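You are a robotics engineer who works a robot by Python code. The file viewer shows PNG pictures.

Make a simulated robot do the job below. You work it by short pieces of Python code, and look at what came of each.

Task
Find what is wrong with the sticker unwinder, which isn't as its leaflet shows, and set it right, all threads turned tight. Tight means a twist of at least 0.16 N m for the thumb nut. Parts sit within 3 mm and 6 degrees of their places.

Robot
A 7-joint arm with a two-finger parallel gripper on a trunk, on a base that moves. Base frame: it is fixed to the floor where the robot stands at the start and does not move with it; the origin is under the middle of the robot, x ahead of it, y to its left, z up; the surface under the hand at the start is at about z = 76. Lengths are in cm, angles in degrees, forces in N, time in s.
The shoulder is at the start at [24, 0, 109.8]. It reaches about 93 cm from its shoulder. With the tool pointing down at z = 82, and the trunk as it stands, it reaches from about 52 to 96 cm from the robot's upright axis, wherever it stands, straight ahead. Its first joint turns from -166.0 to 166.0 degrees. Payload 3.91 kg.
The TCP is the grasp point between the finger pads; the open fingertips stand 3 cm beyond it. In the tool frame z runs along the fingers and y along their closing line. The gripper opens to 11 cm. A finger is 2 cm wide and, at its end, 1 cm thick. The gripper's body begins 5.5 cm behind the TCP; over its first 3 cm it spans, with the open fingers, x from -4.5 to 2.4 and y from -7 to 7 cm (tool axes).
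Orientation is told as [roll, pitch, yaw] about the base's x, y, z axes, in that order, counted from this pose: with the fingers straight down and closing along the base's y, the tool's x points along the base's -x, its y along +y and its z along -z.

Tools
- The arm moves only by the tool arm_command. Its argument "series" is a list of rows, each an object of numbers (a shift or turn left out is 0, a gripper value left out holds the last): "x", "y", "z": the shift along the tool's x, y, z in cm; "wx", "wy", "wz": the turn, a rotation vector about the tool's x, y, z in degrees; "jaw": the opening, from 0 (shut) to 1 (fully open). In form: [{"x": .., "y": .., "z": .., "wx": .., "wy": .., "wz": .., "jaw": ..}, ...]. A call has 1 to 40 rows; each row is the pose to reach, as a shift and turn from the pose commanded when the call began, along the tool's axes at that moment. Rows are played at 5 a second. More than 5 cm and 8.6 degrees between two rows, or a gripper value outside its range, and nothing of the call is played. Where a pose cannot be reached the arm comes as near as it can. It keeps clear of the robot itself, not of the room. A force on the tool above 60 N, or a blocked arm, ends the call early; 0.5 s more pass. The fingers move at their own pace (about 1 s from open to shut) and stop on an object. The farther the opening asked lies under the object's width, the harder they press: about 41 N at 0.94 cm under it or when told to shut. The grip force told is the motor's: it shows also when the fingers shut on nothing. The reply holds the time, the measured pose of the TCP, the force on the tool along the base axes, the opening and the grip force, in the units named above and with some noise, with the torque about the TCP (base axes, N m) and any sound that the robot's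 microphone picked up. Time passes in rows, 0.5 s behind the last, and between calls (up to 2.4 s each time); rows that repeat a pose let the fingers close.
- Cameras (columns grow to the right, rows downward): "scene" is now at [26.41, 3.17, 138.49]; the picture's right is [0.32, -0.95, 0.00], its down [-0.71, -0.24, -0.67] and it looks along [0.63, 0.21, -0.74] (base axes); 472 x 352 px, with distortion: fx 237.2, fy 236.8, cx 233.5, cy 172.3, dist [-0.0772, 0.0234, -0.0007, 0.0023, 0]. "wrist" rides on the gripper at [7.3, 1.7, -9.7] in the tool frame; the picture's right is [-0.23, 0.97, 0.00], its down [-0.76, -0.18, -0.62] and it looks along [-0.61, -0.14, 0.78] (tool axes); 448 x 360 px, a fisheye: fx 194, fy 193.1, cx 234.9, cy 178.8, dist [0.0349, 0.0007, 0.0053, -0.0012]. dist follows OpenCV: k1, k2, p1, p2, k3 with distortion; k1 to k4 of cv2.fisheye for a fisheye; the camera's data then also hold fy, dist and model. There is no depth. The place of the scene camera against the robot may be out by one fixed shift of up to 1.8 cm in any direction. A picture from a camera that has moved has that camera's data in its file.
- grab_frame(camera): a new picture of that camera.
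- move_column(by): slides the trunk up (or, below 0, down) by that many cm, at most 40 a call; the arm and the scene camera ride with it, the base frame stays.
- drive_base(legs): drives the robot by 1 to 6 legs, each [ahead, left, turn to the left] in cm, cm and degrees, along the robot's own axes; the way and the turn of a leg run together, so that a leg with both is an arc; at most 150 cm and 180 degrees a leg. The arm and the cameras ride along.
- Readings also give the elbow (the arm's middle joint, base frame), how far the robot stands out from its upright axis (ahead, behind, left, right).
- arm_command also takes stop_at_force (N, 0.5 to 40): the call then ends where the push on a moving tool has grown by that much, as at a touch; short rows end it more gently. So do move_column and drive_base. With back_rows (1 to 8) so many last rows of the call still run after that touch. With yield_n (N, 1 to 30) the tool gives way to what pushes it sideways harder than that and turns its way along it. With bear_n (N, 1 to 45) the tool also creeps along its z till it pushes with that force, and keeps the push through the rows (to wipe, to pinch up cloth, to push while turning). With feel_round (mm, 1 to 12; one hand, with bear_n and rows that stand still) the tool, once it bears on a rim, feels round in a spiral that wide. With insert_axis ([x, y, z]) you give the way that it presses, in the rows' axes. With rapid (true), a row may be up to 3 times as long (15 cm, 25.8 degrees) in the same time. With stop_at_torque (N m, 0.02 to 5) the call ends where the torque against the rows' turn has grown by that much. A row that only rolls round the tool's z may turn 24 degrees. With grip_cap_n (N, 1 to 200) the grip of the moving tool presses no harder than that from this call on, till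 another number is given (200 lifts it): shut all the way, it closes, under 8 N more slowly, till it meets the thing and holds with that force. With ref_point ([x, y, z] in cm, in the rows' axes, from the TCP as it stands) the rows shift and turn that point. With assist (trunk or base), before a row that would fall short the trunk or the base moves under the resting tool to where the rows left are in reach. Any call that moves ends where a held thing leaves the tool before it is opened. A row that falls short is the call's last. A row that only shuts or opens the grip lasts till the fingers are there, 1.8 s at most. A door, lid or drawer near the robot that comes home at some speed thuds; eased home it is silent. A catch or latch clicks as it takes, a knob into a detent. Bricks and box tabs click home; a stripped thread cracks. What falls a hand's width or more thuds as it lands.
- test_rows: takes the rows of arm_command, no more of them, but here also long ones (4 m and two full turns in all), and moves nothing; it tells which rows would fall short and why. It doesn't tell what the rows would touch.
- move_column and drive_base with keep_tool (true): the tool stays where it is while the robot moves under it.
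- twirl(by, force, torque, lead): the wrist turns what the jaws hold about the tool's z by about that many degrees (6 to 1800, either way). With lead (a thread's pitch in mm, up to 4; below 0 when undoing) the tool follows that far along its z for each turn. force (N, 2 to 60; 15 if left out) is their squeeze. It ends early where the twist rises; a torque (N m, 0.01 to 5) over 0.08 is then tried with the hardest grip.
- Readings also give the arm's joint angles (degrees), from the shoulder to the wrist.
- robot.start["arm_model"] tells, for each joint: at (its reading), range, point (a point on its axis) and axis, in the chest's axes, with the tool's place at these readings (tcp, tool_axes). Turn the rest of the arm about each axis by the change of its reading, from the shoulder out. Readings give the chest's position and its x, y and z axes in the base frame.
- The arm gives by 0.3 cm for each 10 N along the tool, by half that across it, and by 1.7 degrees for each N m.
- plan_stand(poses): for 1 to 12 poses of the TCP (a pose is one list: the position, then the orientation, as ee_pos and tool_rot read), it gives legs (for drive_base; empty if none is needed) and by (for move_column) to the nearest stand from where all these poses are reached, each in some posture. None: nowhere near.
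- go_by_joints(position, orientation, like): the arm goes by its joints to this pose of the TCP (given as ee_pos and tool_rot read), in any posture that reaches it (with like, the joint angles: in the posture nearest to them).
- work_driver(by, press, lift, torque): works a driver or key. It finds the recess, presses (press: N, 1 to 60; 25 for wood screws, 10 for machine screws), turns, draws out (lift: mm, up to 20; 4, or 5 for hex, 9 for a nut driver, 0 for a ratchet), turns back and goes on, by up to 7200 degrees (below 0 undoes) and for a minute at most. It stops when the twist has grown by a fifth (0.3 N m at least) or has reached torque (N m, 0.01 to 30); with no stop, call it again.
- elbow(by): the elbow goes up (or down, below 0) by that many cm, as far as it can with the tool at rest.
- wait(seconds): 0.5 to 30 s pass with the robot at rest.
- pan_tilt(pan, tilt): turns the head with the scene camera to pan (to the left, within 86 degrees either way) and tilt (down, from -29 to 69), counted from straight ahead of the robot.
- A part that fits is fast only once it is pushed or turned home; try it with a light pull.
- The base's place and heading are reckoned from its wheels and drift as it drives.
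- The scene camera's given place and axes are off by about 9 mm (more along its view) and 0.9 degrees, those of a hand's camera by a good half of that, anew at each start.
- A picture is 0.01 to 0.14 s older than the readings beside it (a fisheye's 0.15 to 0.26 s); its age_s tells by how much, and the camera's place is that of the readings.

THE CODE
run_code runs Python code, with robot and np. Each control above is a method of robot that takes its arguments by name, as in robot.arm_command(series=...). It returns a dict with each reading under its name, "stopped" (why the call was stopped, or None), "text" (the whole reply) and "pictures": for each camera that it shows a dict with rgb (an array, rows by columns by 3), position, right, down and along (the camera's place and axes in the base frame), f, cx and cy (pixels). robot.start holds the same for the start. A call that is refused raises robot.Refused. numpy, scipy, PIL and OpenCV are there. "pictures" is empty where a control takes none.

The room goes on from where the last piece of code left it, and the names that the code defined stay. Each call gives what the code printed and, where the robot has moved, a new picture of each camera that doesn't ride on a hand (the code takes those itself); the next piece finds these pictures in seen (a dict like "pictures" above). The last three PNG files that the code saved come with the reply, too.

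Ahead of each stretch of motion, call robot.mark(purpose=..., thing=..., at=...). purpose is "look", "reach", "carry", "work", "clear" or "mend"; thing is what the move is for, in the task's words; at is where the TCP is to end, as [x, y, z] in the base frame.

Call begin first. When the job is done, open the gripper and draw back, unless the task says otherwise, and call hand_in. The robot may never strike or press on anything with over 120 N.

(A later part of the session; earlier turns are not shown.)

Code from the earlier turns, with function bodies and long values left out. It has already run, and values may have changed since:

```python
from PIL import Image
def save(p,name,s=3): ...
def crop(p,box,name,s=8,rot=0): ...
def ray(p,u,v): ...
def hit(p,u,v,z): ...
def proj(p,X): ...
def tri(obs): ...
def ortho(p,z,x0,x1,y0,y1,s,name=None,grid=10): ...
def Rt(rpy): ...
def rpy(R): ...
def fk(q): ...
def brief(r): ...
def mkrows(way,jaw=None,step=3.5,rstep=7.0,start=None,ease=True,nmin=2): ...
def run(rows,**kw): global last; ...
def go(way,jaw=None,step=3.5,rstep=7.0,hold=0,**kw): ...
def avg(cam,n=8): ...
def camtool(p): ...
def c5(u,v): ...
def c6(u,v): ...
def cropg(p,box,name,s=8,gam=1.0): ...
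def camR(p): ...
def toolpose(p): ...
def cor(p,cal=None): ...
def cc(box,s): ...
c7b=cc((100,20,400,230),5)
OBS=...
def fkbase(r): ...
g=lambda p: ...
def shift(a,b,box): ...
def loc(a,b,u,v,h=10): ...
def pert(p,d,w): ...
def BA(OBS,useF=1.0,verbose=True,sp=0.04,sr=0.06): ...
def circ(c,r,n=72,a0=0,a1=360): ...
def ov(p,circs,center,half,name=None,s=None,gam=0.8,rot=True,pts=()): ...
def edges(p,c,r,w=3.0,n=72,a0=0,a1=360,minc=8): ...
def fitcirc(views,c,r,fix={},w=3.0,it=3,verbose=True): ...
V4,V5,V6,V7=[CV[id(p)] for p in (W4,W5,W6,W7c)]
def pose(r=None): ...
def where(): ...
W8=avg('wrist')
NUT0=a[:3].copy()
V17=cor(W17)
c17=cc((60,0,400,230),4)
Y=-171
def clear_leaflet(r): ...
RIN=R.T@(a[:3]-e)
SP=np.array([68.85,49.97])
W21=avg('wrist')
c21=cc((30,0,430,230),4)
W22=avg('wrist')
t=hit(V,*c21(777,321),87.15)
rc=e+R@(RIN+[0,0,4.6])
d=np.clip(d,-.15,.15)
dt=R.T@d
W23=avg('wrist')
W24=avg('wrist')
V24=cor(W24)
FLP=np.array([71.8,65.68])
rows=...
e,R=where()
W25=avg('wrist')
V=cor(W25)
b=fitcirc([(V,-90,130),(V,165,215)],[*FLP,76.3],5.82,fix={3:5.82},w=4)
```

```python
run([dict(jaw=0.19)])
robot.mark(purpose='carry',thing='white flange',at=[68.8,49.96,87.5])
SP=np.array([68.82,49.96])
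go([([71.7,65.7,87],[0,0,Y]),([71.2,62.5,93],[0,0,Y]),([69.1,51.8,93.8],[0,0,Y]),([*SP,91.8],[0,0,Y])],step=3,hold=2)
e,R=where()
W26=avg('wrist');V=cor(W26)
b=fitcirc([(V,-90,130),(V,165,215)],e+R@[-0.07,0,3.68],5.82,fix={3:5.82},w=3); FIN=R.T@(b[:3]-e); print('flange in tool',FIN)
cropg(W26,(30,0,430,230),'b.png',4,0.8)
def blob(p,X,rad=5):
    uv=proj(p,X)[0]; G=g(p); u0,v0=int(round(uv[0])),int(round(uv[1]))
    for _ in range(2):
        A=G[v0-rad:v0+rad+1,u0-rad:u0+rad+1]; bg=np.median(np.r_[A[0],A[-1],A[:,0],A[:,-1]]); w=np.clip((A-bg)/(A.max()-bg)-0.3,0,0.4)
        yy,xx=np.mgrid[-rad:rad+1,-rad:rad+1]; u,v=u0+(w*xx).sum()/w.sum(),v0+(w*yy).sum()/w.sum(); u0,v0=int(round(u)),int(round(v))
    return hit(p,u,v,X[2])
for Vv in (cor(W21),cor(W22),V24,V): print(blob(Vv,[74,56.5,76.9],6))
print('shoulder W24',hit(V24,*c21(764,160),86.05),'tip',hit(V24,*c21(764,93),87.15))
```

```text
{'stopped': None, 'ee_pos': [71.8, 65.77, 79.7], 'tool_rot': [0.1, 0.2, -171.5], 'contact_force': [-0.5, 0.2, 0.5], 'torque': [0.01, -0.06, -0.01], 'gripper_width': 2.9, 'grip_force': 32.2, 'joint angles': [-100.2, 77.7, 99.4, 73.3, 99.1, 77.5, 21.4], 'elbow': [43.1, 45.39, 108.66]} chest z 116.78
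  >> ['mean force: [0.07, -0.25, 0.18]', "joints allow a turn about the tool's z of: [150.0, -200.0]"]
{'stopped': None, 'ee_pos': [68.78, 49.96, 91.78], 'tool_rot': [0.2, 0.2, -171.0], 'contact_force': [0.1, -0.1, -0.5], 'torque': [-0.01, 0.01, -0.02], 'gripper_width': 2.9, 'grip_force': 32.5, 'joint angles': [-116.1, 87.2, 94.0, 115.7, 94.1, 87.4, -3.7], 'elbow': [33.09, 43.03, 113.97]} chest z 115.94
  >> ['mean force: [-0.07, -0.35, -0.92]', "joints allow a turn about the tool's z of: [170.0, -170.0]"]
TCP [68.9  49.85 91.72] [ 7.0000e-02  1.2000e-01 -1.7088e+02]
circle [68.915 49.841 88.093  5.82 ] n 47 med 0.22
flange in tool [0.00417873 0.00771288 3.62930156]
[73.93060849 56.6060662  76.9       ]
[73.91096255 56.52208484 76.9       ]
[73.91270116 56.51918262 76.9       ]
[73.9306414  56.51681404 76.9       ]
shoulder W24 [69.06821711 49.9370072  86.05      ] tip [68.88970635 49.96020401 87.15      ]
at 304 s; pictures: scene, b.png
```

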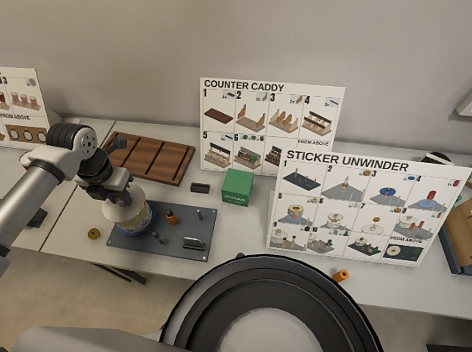

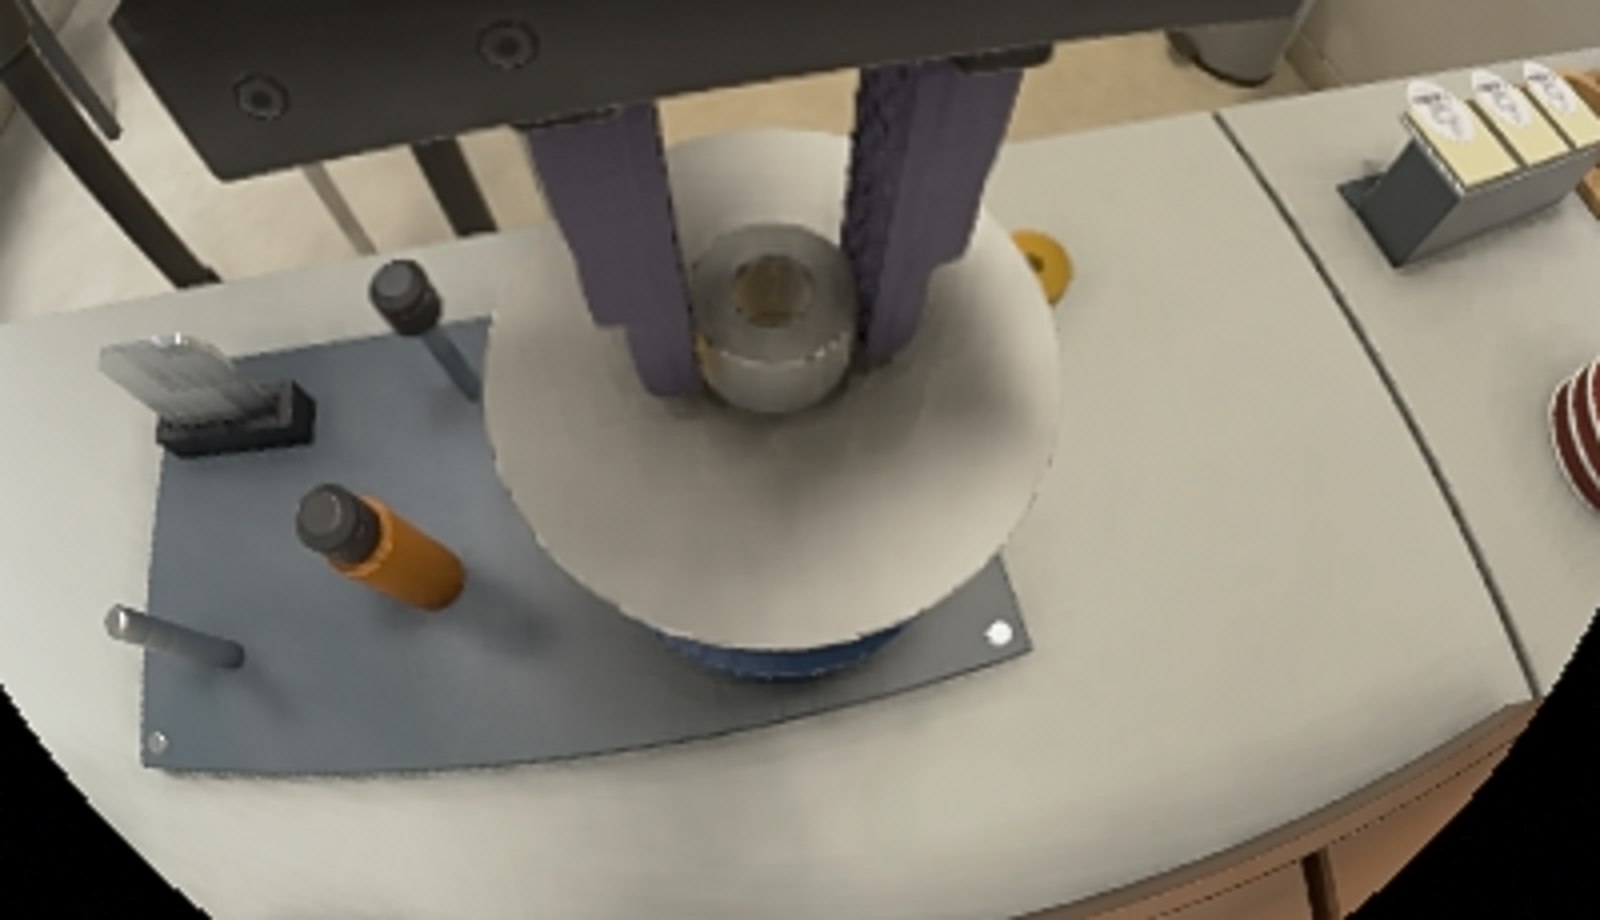

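```python
def down(zs,d=(0,0),ramp=2,**kw):
    e,R=pose(); rows=[]
    for i,z in enumerate(zs):
        k=min(1,(i+1)/ramp); v=R.T@np.array([d[0]*k,d[1]*k,-z]); rows.append(dict(x=round(v[0],3),y=round(v[1],3),z=round(v[2],3)))
    return run(rows,**kw)
down([0.2,0.5,0.8,1.1,1.4,1.7,2.0,2.3,2.7,3.1,3.5,3.8,4.1,4.3,4.5,4.7,4.9],d=(-0.08,0.11),stop_at_force=6)
e,R=where()
W27=avg('wrist');V=cor(W27)
b=fitcirc([(V,-90,130),(V,165,215)],e+R@FIN,5.82,fix={3:5.82},w=3); print('flange in tool',R.T@(b[:3]-e))
cropg(W27,(100,20,400,230),'b.png',5,0.8)
```

```text
{'stopped': "stopped in row 17: the force on the tool changed by as much as was asked; the commanded pose now lies on the row's line, as far along as the tool got", 'ee_pos': [68.68, 50.06, 87.32], 'tool_rot': [0.2, 0.2, -171.1], 'contact_force': [-1.0, 0.4, 0.0], 'torque': [-0.02, 0.01, -0.01], 'gripper_width': 2.9, 'grip_force': 32.5, 'joint angles': [-115.9, 84.6, 98.9, 114.4, 98.6, 84.0, -3.3], 'elbow': [33.43, 43.2, 111.95]} chest z 115.93
  >> ["joints allow a turn about the tool's z of: [170.0, -180.0]", "stopped in row 17: the force on the tool changed by as much as was asked; the commanded pose now lies on the row's line, as far along as the tool got"]
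TCP [68.74 49.98 87.43] [ 1.0000e-01  1.2000e-01 -1.7089e+02]
circle [68.756 49.967 83.793  5.82 ] n 41 med 0.2
flange in tool [0.00547575 0.00604997 3.63873466]
at 308 s; pictures: scene, b.png
```

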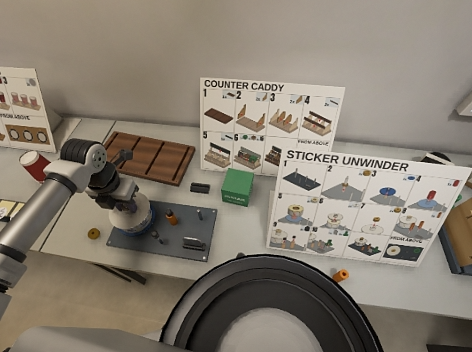

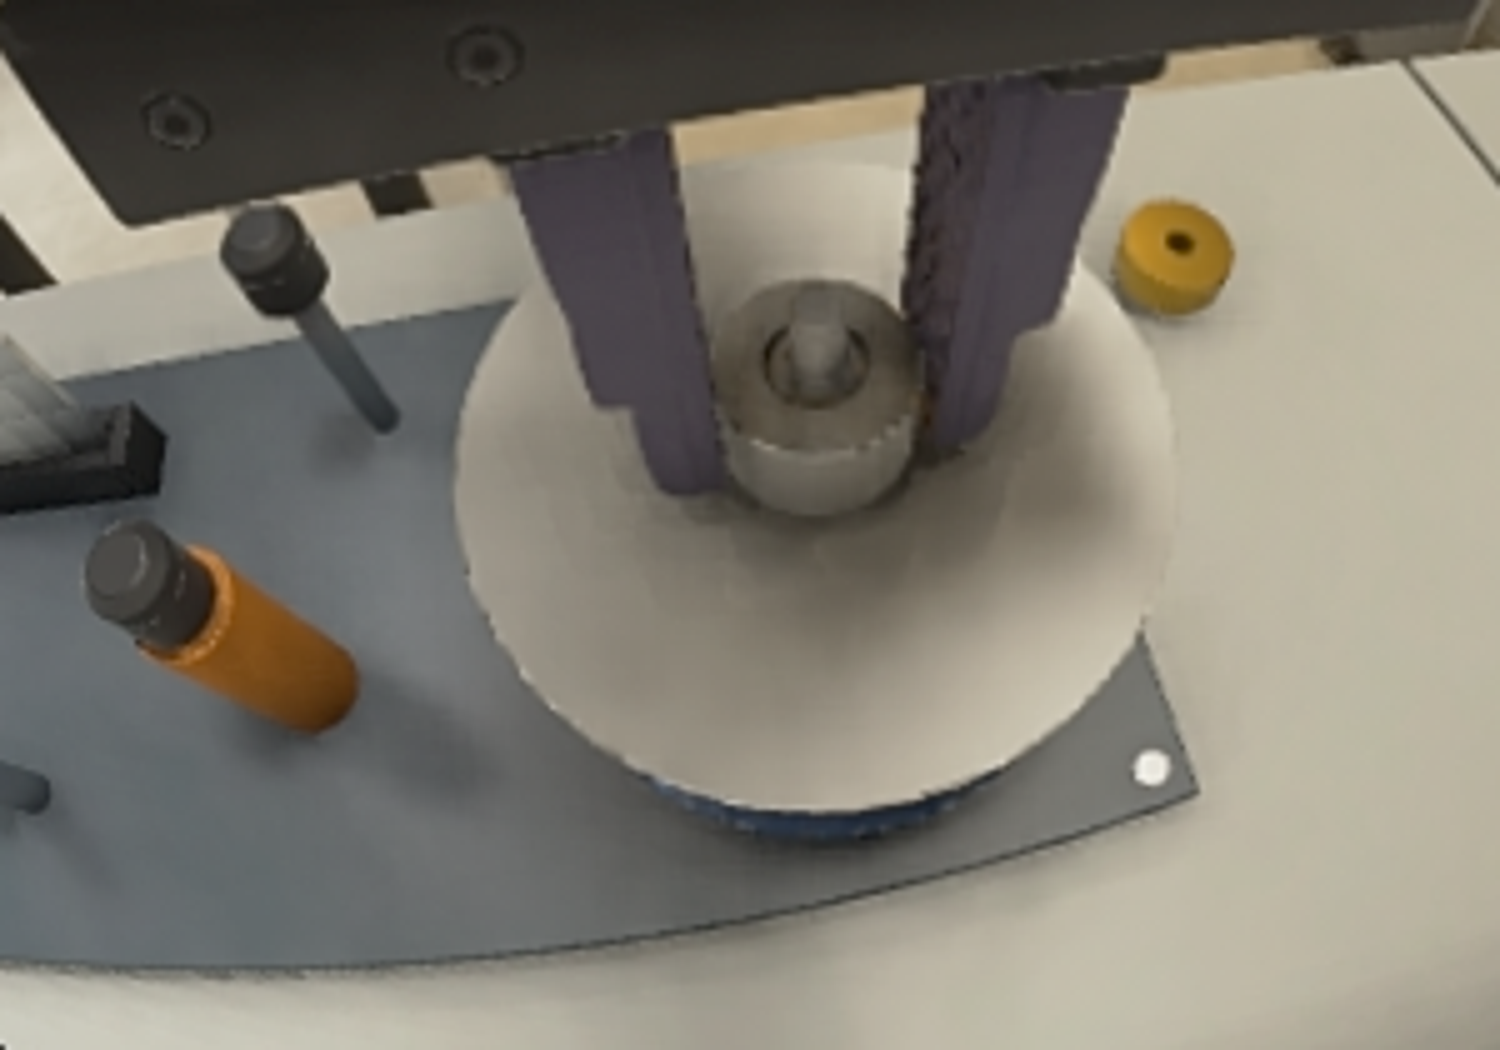

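```python
SP=np.array([68.77,49.97])
robot.mark(purpose='clear',thing='white flange',at=[*SP,92])
run([dict(jaw=0.43)])
a=fitcirc([(V,140,400)],NUT0,1.605,fix={2:77.3},w=3)
robot.mark(purpose='reach',thing='thumb nut',at=[60.6,60.5,79.4])
Y=-135
go([([68.7,50.1,91],[0,0,-171]),([66,53.5,92.5],[0,0,-160]),([61.2,59.7,88],[0,0,-140]),([60.62,60.5,83.5],[0,0,Y]),([60.62,60.5,80.0],[0,0,Y])],step=3,hold=2)
e,R=where()
W28=avg('wrist');V=cor(W28)
a=fitcirc([(V,130,360+60)],NUT0,1.605,fix={3:1.605},w=3); print('nut in tool',R.T@(a[:3]-e))
ov(V,[(a[:3],1.605),(a[:3]-[0,0,1.2],1.605)],a[:3],50,'a.png')
```

```text
{'stopped': None, 'ee_pos': [68.68, 50.06, 87.31], 'tool_rot': [0.2, 0.2, -171.1], 'contact_force': [-0.7, -0.2, -0.2], 'torque': [0.02, 0.0, -0.01], 'gripper_width': 4.71, 'grip_force': 0.0, 'joint angles': [-115.9, 84.6, 98.9, 114.4, 98.6, 84.0, -3.3], 'elbow': [33.43, 43.2, 111.95]} chest z 115.94
  >> ['mean force: [-0.21, 0.26, 0.07]', "joints allow a turn about the tool's z of: [170.0, -180.0]"]
circle [60.426 60.577 77.3    1.624] n 50 med 0.13
{'stopped': None, 'ee_pos': [60.59, 60.58, 79.65], 'tool_rot': [-0.3, -0.1, -135.1], 'contact_force': [0.8, 0.8, 0.7], 'torque': [0.01, 0.02, 0.02], 'gripper_width': 4.71, 'grip_force': 0.3, 'joint angles': [-114.0, 95.7, 119.0, 95.4, 86.8, 60.8, -19.0], 'elbow': [34.12, 43.24, 117.98]} chest z 115.87
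  >> ['mean force: [0.0, 0.35, 0.15]', "joints allow a turn about the tool's z of: [190.0, -150.0]"]
TCP [60.74 60.56 79.93] [-3.8000e-01 -1.0000e-02 -1.3504e+02]
circle [60.581 60.477 77.545  1.605] n 58 med 0.11
nut in tool [-0.17212796 -0.03497251  2.38765341]
at 312 s; pictures: scene, a.png
```

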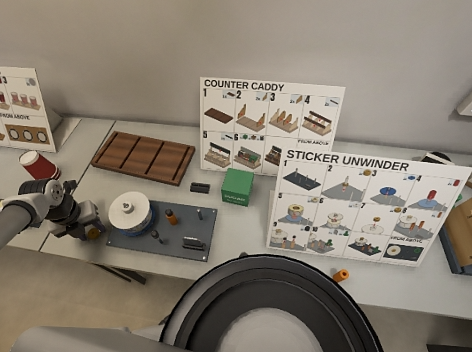

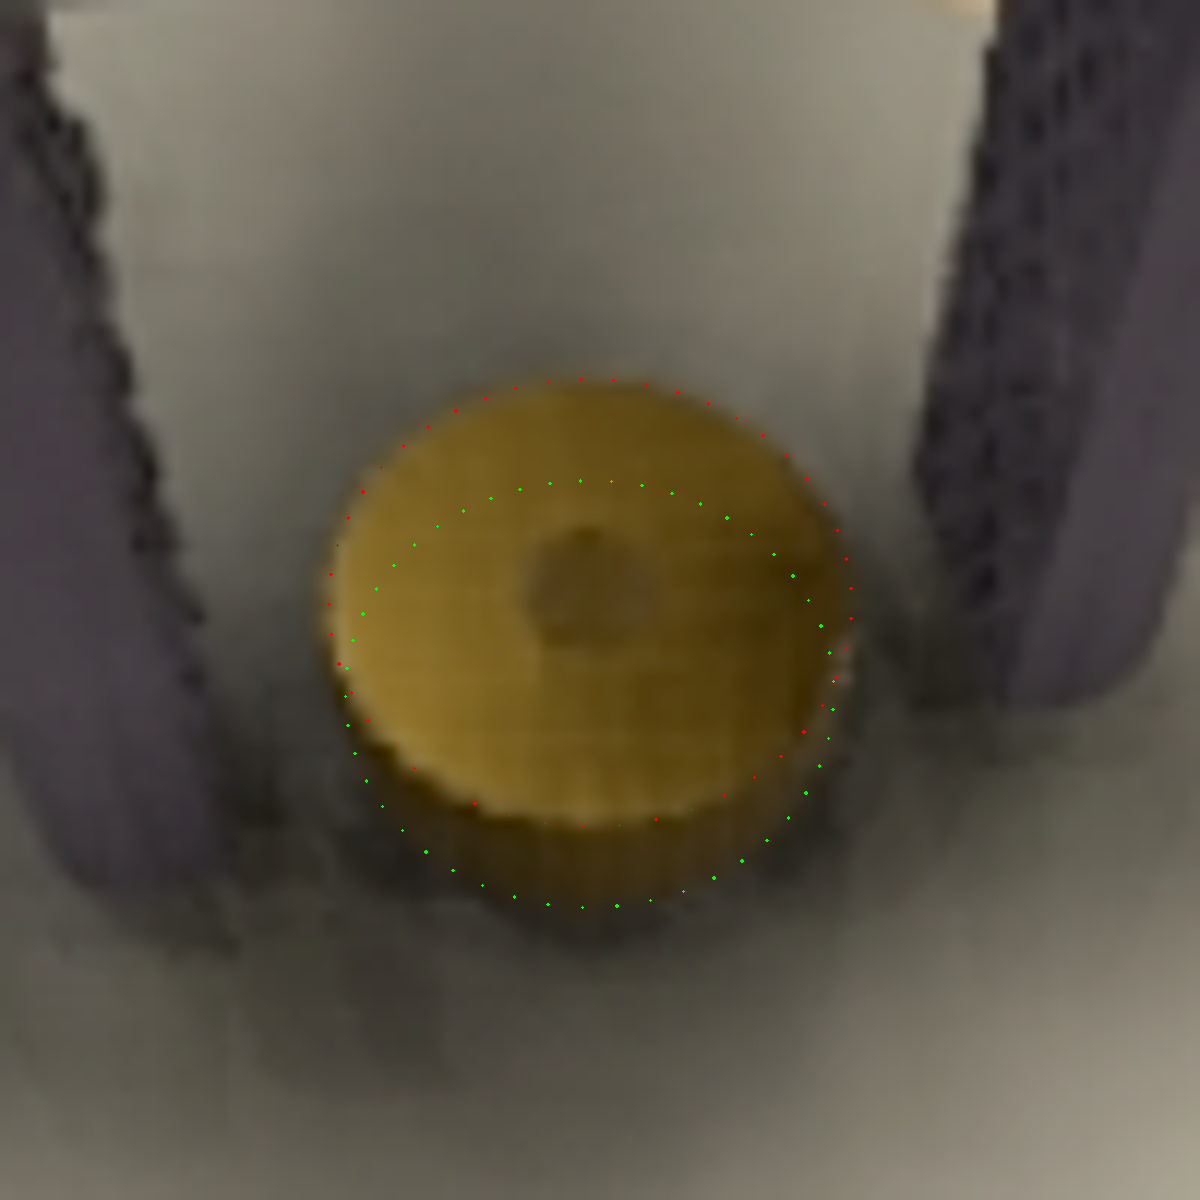

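```python
run([dict(x=-0.08,y=-0.02,z=0.2),dict(x=-0.12,y=-0.03,z=0.38),dict(x=-0.12,y=-0.03,z=0.38,jaw=0.43),dict(x=-0.12,y=-0.03,z=0.38,jaw=0.21)])
e,R=where(); gripR=R.copy()
robot.mark(purpose='carry',thing='thumb nut',at=[*SP,90.2])
Y=-60
go([([60.6,60.5,86],[0,0,-130]),([62.5,58,92],[0,0,-110]),([67.8,51.2,93.3],[0,0,-70]),([*SP,91.2],[0,0,Y])],step=3,hold=2)
e,R=where()
W29=avg('wrist');V=cor(W29)
a=fitcirc([(V,170,360+70)],e+R@[-0.06,0,2.0],1.605,fix={3:1.605},w=3); NIN=R.T@(a[:3]-e); print('nut in tool',NIN)
b=fitcirc([(V,10,220),(V,285,320)],[*SP,83.8],5.82,fix={3:5.82},w=3)
ov(V,[(a[:3],1.605),(a[:3]-[0,0,1.2],1.605),(b[:3],5.82),(b[:3],1.47)],a[:3],70,'a.png')
```

```text
{'stopped': None, 'ee_pos': [60.45, 60.52, 79.57], 'tool_rot': [-0.4, 0.0, -135.0], 'contact_force': [-0.5, -0.6, -0.1], 'torque': [0.01, 0.0, 0.01], 'gripper_width': 3.04, 'grip_force': 30.2, 'joint angles': [-114.1, 95.5, 119.3, 95.4, 87.1, 60.5, -19.1], 'elbow': [33.69, 43.65, 117.69]} chest z 115.87
  >> ['mean force: [-0.08, 0.22, 0.11]', "joints allow a turn about the tool's z of: [190.0, -150.0]"]
TCP [60.46 60.51 79.46] [-3.4000e-01 -9.0000e-02 -1.3493e+02]
{'stopped': None, 'ee_pos': [68.76, 50.0, 91.36], 'tool_rot': [0.0, -0.3, -59.8], 'contact_force': [0.0, 0.5, -0.8], 'torque': [0.02, -0.01, -0.01], 'gripper_width': 3.04, 'grip_force': 30.1, 'joint angles': [-112.1, 107.2, 108.0, 115.5, 81.0, 66.6, -113.7], 'elbow': [35.72, 43.31, 125.51]} chest z 115.91
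  >> ['mean force: [-0.03, -0.19, -0.32]', "joints allow a turn about the tool's z of: [280.0, -50.0]"]
TCP [68.64 49.97 91.4 ] [-1.000e-02 -3.200e-01 -5.986e+01]
circle [68.566 50.123 89.565  1.605] n 43 med 0.24
nut in tool [0.18199096 0.01804227 1.83533441]
circle [68.707 49.959 83.764  5.82 ] n 47 med 0.1
at 317 s; pictures: scene, a.png
```

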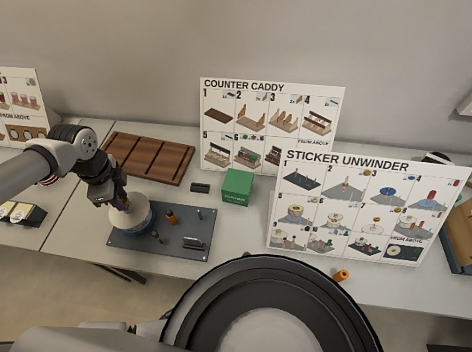

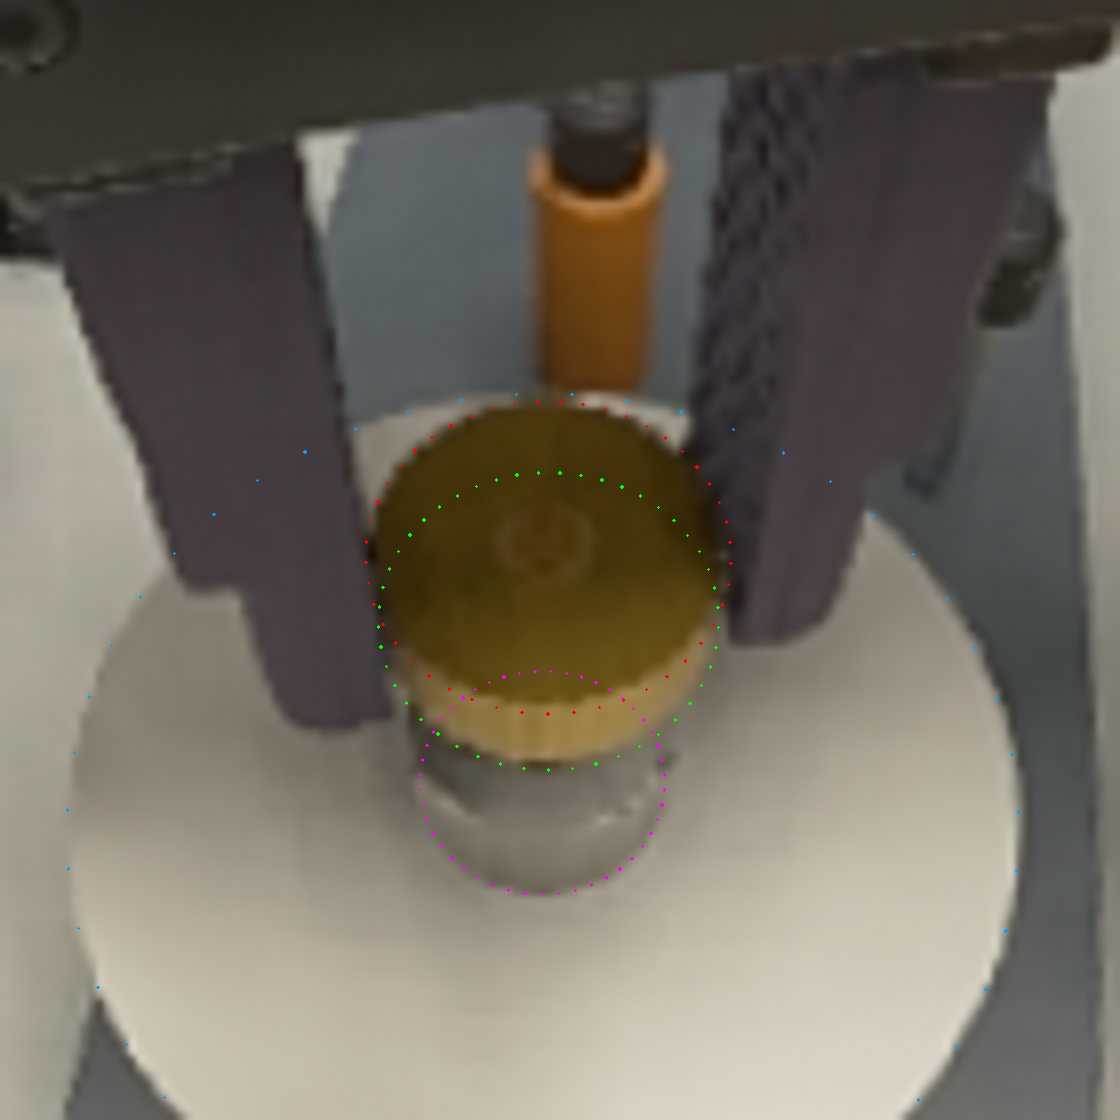

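```python
a=fitcirc([(V,60,180),(V,240,360)],e+R@[0.0,0,2.0],1.605,fix={3:1.605},w=2.5); NIN=R.T@(a[:3]-e); print('nut in tool',NIN)
h=fitcirc([(V,0,360)],a[:3],0.42,fix={2:a[2]},w=1.5)
ov(V,[(a[:3],1.605),(a[:3]-[0,0,1.2],1.605),(h[:3],h[3])],a[:3],40,'a.png',gam=0.6)
```

```text
circle [68.659 49.907 89.251  1.605] n 46 med 0.16
nut in tool [-0.04978843 -0.01032404  2.15054314]
circle [68.675 49.876 89.251  0.461] n 25 med 0.11
at 317 s; pictures: a.png
```

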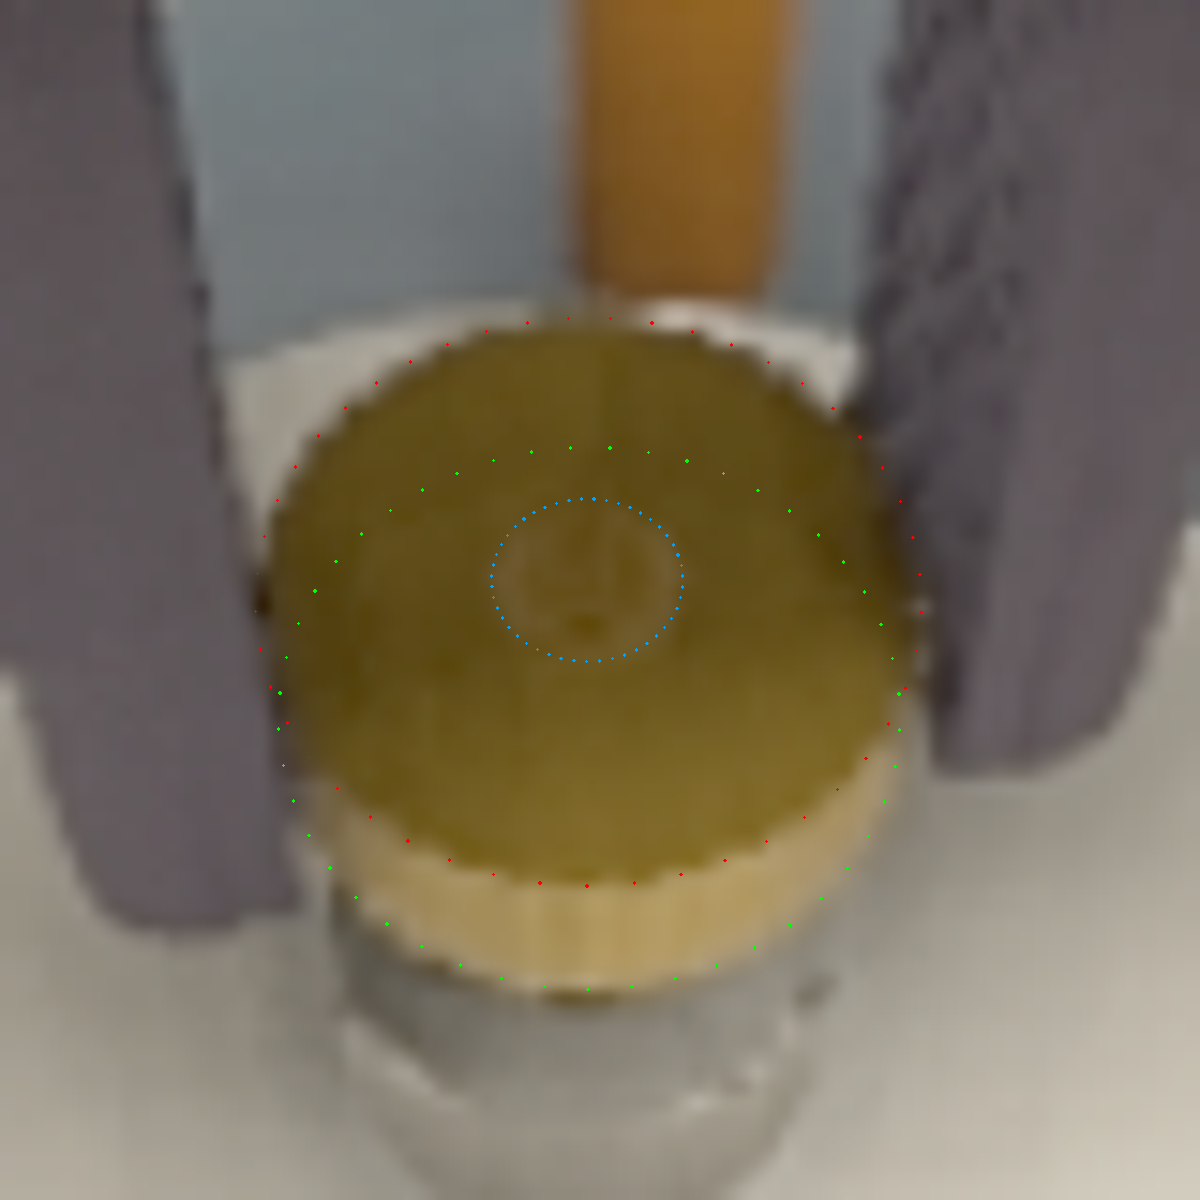

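```python
down([0.2,0.4,0.6,0.8,1.0,1.2,1.4,1.6],d=(0.07,0.06),stop_at_force=5)
e,R=where()
W30=avg('wrist');V=cor(W30)
a=fitcirc([(V,60,180),(V,240,360)],e+R@NIN,1.605,fix={3:1.605},w=2.0); print('nut in tool',R.T@(a[:3]-e))
b=fitcirc([(V,10,220),(V,285,320)],[*SP,83.8],5.82,fix={3:5.82},w=3)
```

```text
{'stopped': "stopped in row 8: the force on the tool changed by as much as was asked; the commanded pose now lies on the row's line, as far along as the tool got", 'ee_pos': [68.68, 49.95, 89.97], 'tool_rot': [0.0, -0.3, -60.0], 'contact_force': [0.8, 0.6, 0.7], 'torque': [0.04, 0.1, 0.0], 'gripper_width': 3.04, 'grip_force': 30.6, 'joint angles': [-111.4, 106.3, 109.5, 115.1, 82.4, 65.8, -114.1], 'elbow': [36.02, 43.3, 124.82]} chest z 115.9
  >> ["joints allow a turn about the tool's z of: [280.0, -50.0]", "stopped in row 8: the force on the tool changed by as much as was asked; the commanded pose now lies on the row's line, as far along as the tool got"]
TCP [68.79 50.07 90.06] [-4.000e-02 -1.800e-01 -5.997e+01]
circle [68.807 50.01  87.899  1.605] n 47 med 0.11
nut in tool [-0.05486255 -0.00890093  2.16626093]
circle [68.841 50.042 83.712  5.82 ] n 51 med 0.13
at 319 s; pictures: scene
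```

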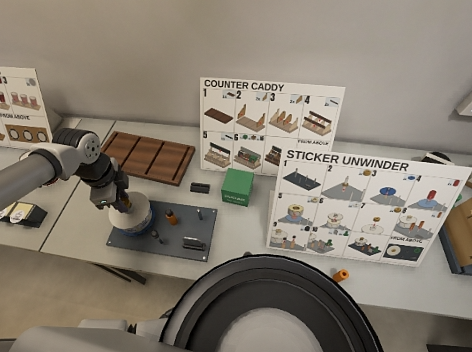

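```python
robot.mark(purpose='work',thing='thumb nut',at=[68.8,50,89.5])
rows=[dict(wz=float(w)) for w in [0,6,18]+list(range(36,253,18))+[260]]
run(rows,bear_n=6,stop_at_torque=0.15)
e,R=where()
W31=avg('wrist');V=cor(W31); yw=rpy(R)[2]
a=fitcirc([(V,yw+120,yw+240),(V,yw-60,yw+60)],e+R@NIN,1.605,fix={3:1.605},w=2.0); print('nut in tool',R.T@(a[:3]-e))
b=fitcirc([(V,yw+70,yw+280),(V,yw-15,yw+20)],[*SP,83.8],5.82,fix={3:5.82},w=3); print(a[2]-b[2])
ov(V,[(a[:3],1.605),(b[:3],5.82)],a[:3],70,'a.png')
```

```text
{'stopped': None, 'ee_pos': [68.78, 50.15, 89.93], 'tool_rot': [0.1, -0.3, 40.3], 'contact_force': [-0.7, 4.9, 4.2], 'torque': [-0.03, 0.03, 0.02], 'gripper_width': 3.04, 'grip_force': 30.6, 'joint angles': [-113.3, 100.6, 105.4, 115.2, 86.9, 71.5, 144.7], 'elbow': [34.93, 43.49, 121.64]} chest z 115.91
  >> ["joints allow a turn about the tool's z of: [20.0, -310.0]"]
TCP [68.76 50.05 90.02] [ 3.000e-02 -3.000e-01  4.038e+01]
circle [68.789 50.071 87.912  1.605] n 42 med 0.11
nut in tool [-2.26213456e-02 -1.96638189e-03  2.10495136e+00]
circle [68.83  50.059 83.726  5.82 ] n 48 med 0.17
4.1861308377405635
at 323 s; pictures: scene, a.png
```

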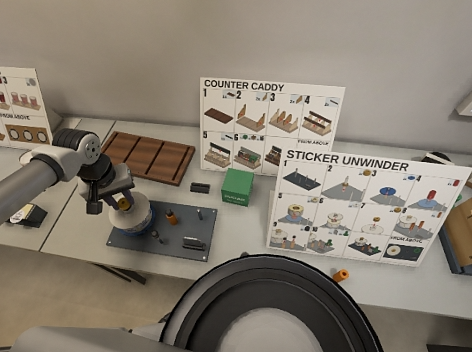

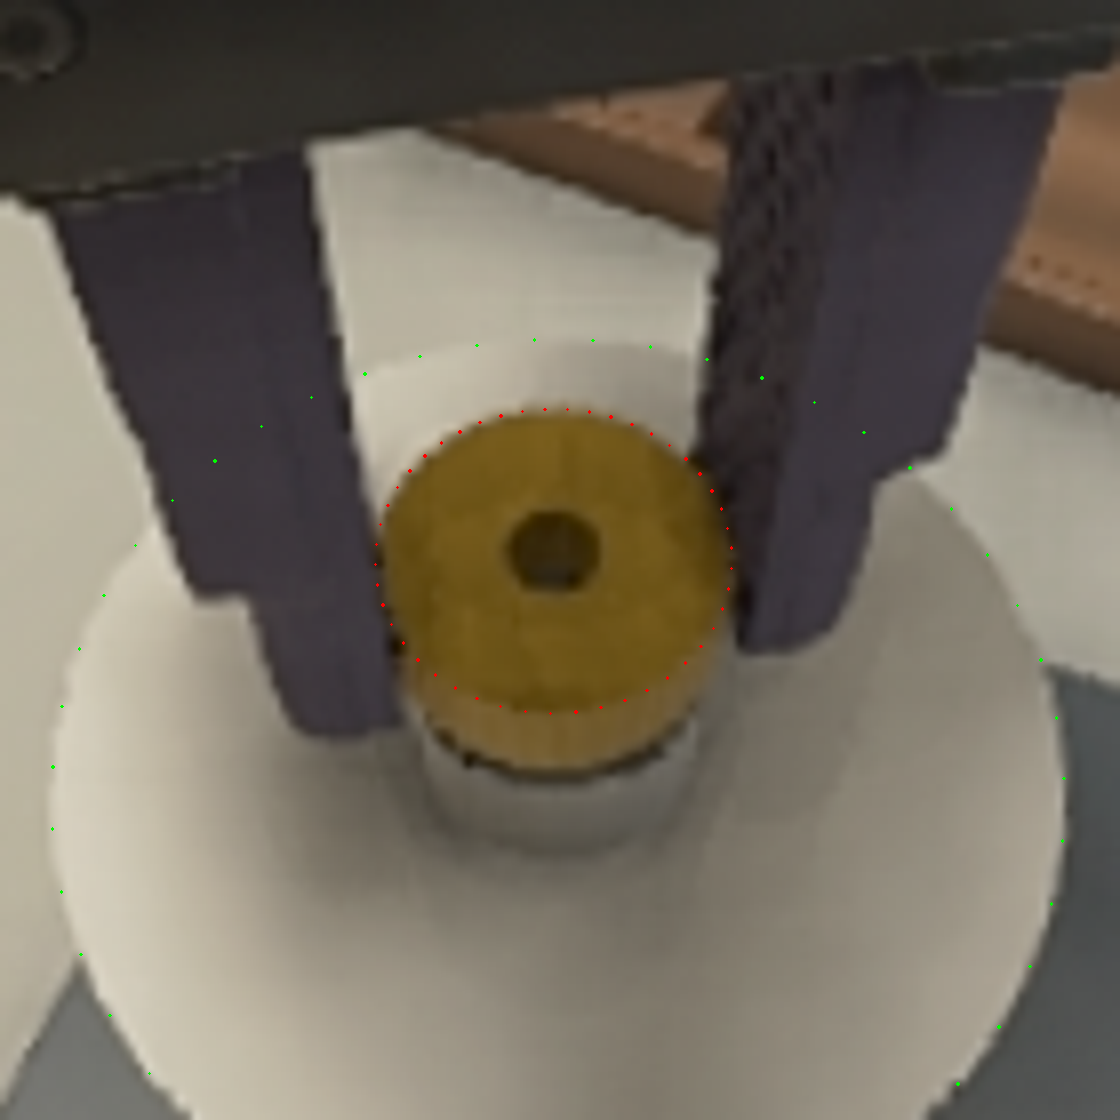

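```python
def nutcheck(name='a.png'):
    p=avg('wrist');V=cor(p); e,R=toolpose(p); yw=rpy(R)[2]
    a=fitcirc([(V,yw+120,yw+240),(V,yw-110,yw+110)],[68.8,50.02,e[2]-2.0],1.605,fix={3:1.605},w=3.0); print('nut in tool',R.T@(a[:3]-e))
    b=fitcirc([(V,yw+70,yw+280),(V,yw-15,yw+20)],[*SP,83.8],5.82,fix={3:5.82},w=3); print('nut above flange',a[2]-b[2])
    ov(V,[(a[:3],1.605),(b[:3],5.82)],a[:3],70,name); return p
last=robot.twirl(by=1800,force=15,lead=1.25,torque=0.25); brief(last)
where(); W32=nutcheck()
```

```text
{'stopped': None, 'ee_pos': [68.86, 50.04, 89.76], 'tool_rot': [0.3, 0.4, 42.8], 'contact_force': [-0.4, 0.2, 0.0], 'torque': [0.03, -0.04, -0.03], 'gripper_width': 4.77, 'grip_force': 0.0, 'joint angles': [-112.4, 101.3, 106.5, 114.8, 86.4, 70.9, 142.0], 'elbow': [35.28, 43.65, 122.22]} chest z 115.91
  >> ['mean force: [-1.14, -0.55, -0.13]', 'fingers rolled: 900.0', 'strokes: 6']
TCP [68.84 50.01 89.72] [ 0.4   0.31 42.96]
circle [68.8   50.045 87.615  1.605] n 62 med 0.16
nut in tool [-0.00265148  0.03787419  2.10495781]
circle [68.829 50.022 83.765  5.82 ] n 50 med 0.19
nut above flange 3.8494500724961824
at 391 s; pictures: scene, a.png
```

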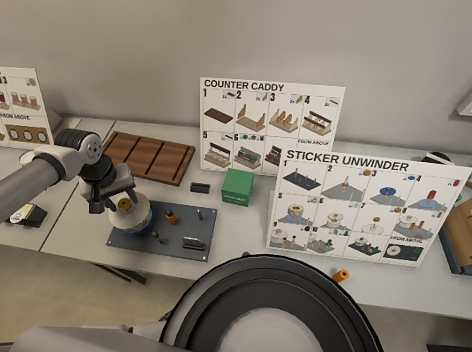

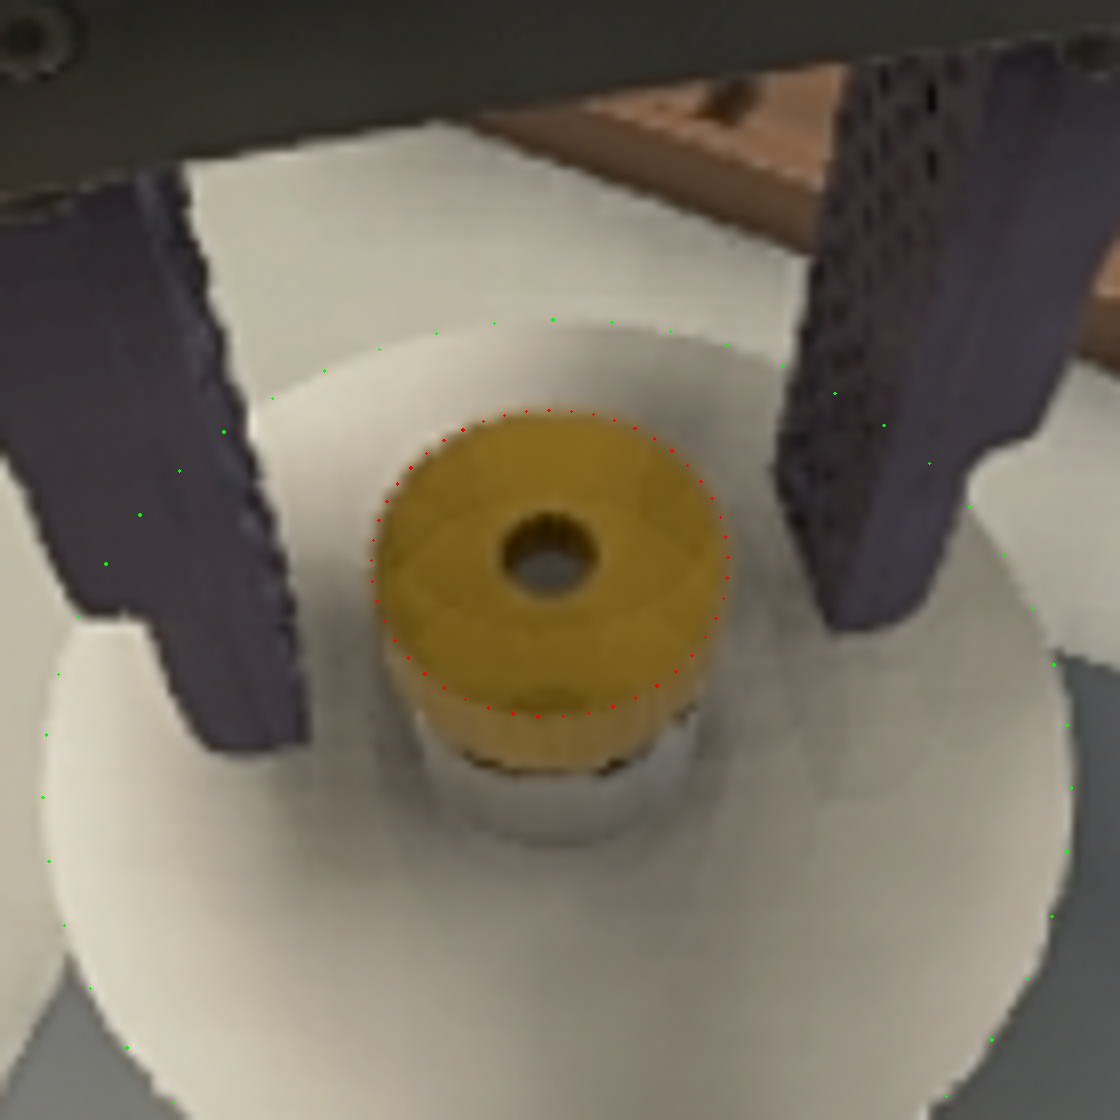

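```python
last=robot.twirl(by=900,force=15,lead=1.25,torque=0.25); brief(last)
where(); W33=nutcheck()
```

```text
{'stopped': 'the twist at the wrist rose to the torque asked for', 'ee_pos': [68.67, 50.03, 89.41], 'tool_rot': [-0.3, -0.9, 179.2], 'contact_force': [-0.9, -0.2, -0.3], 'torque': [0.02, -0.01, 0.04], 'gripper_width': 4.78, 'grip_force': 0.2, 'joint angles': [-108.7, 110.7, 114.2, 115.0, 80.0, 61.1, 6.6], 'elbow': [37.87, 42.93, 127.22]} chest z 115.91
  >> ['mean force: [-0.11, 0.02, 0.0]', 'fingers rolled: 476.0', 'strokes: 6', 'stopped: the twist at the wrist rose to the torque asked for']
TCP [68.74 50.   89.55] [ -0.48  -0.83 179.25]
circle [68.675 50.021 87.565  1.605] n 64 med 0.11
nut in tool [-0.03727153 -0.00426325  1.98642498]
circle [68.743 50.    83.795  5.82 ] n 47 med 0.15
nut above flange 3.770367890322305
at 454 s; pictures: scene, a.png
```

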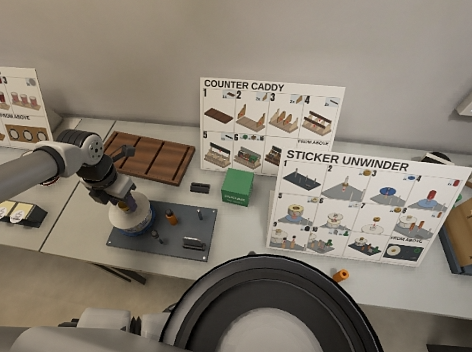

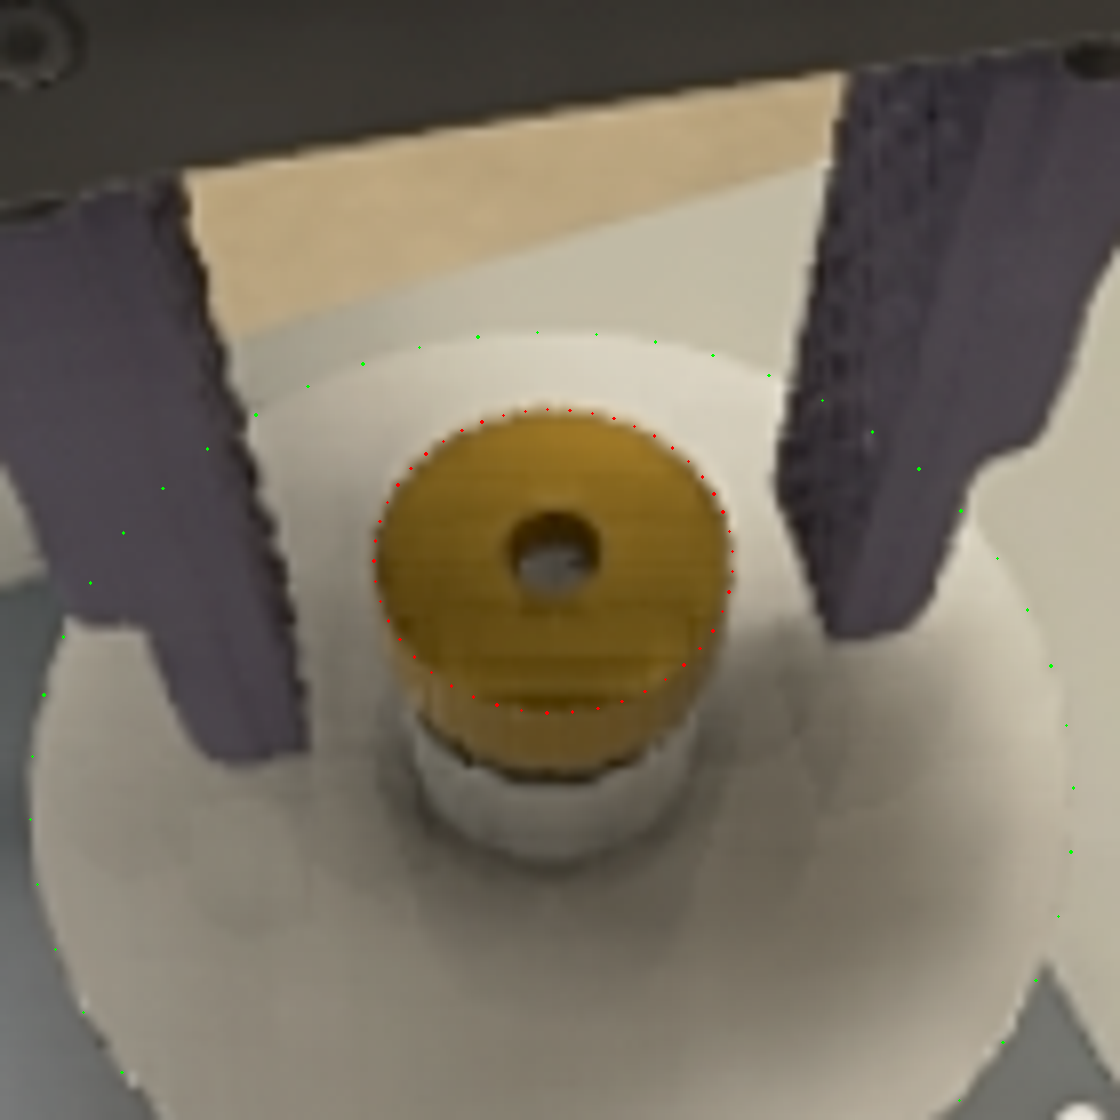

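```python
V27,V26,V33=cor(W27),cor(W26),cor(W33); V8=cor(W8)
print(tri([(V27,*c7b(254,236)),(V17,*c17(998,378)),(V7,*OBS['capF'][2][1:]),(V26,*c21(397,281))]))
print(tri([(V27,*c7b(120,565)),(V17,*c17(840,280)),(V7,*OBS['capB'][2][1:]),(V26,*c21(320,513)),(V24,*c21(111,370))]))
cF=[64.58,39.53]; cB=[71.4,38.8]
def model(c,top=84.55):
    return [([*c,top],0.62),([*c,top-0.3],0.9),([*c,top-1.0],0.9),([*c,top-2.0],0.8),([*c,76.8],0.4)]
ims=[ov(V27,model(cF),[*cF,82],30,s=10,gam=0.6),ov(V8,model(cF),[*cF,82],30,s=10,gam=0.6),ov(V27,model(cB)+[([*cB,82],1.1)],[*cB,82],30,s=10,gam=0.6),ov(V24,model(cB)+[([*cB,82],1.1)],[*cB,82.5],30,s=10,gam=0.6)]
M=Image.new('RGB',(1200,1200))
for i,im in enumerate(ims): M.paste(im,(600*(i%2),600*(i//2)))
M.save('a.png')
cropg(W33,(200,80,448,260),'b.png',6,0.6)
```

```text
(array([64.68978979, 39.53751463, 84.52402133]), [array([-0.44, -0.24]), array([-1.08,  0.13]), array([-1.29,  0.21]), array([ 0.25, -0.06])])
(array([71.43863516, 38.82058001, 84.58539049]), [array([-0.01, -0.83]), array([-0.39,  0.2 ]), array([-0.49, -0.31]), array([-0.72, -0.06]), array([-0.12,  0.98])])
at 454 s; pictures: a.png, b.png
```

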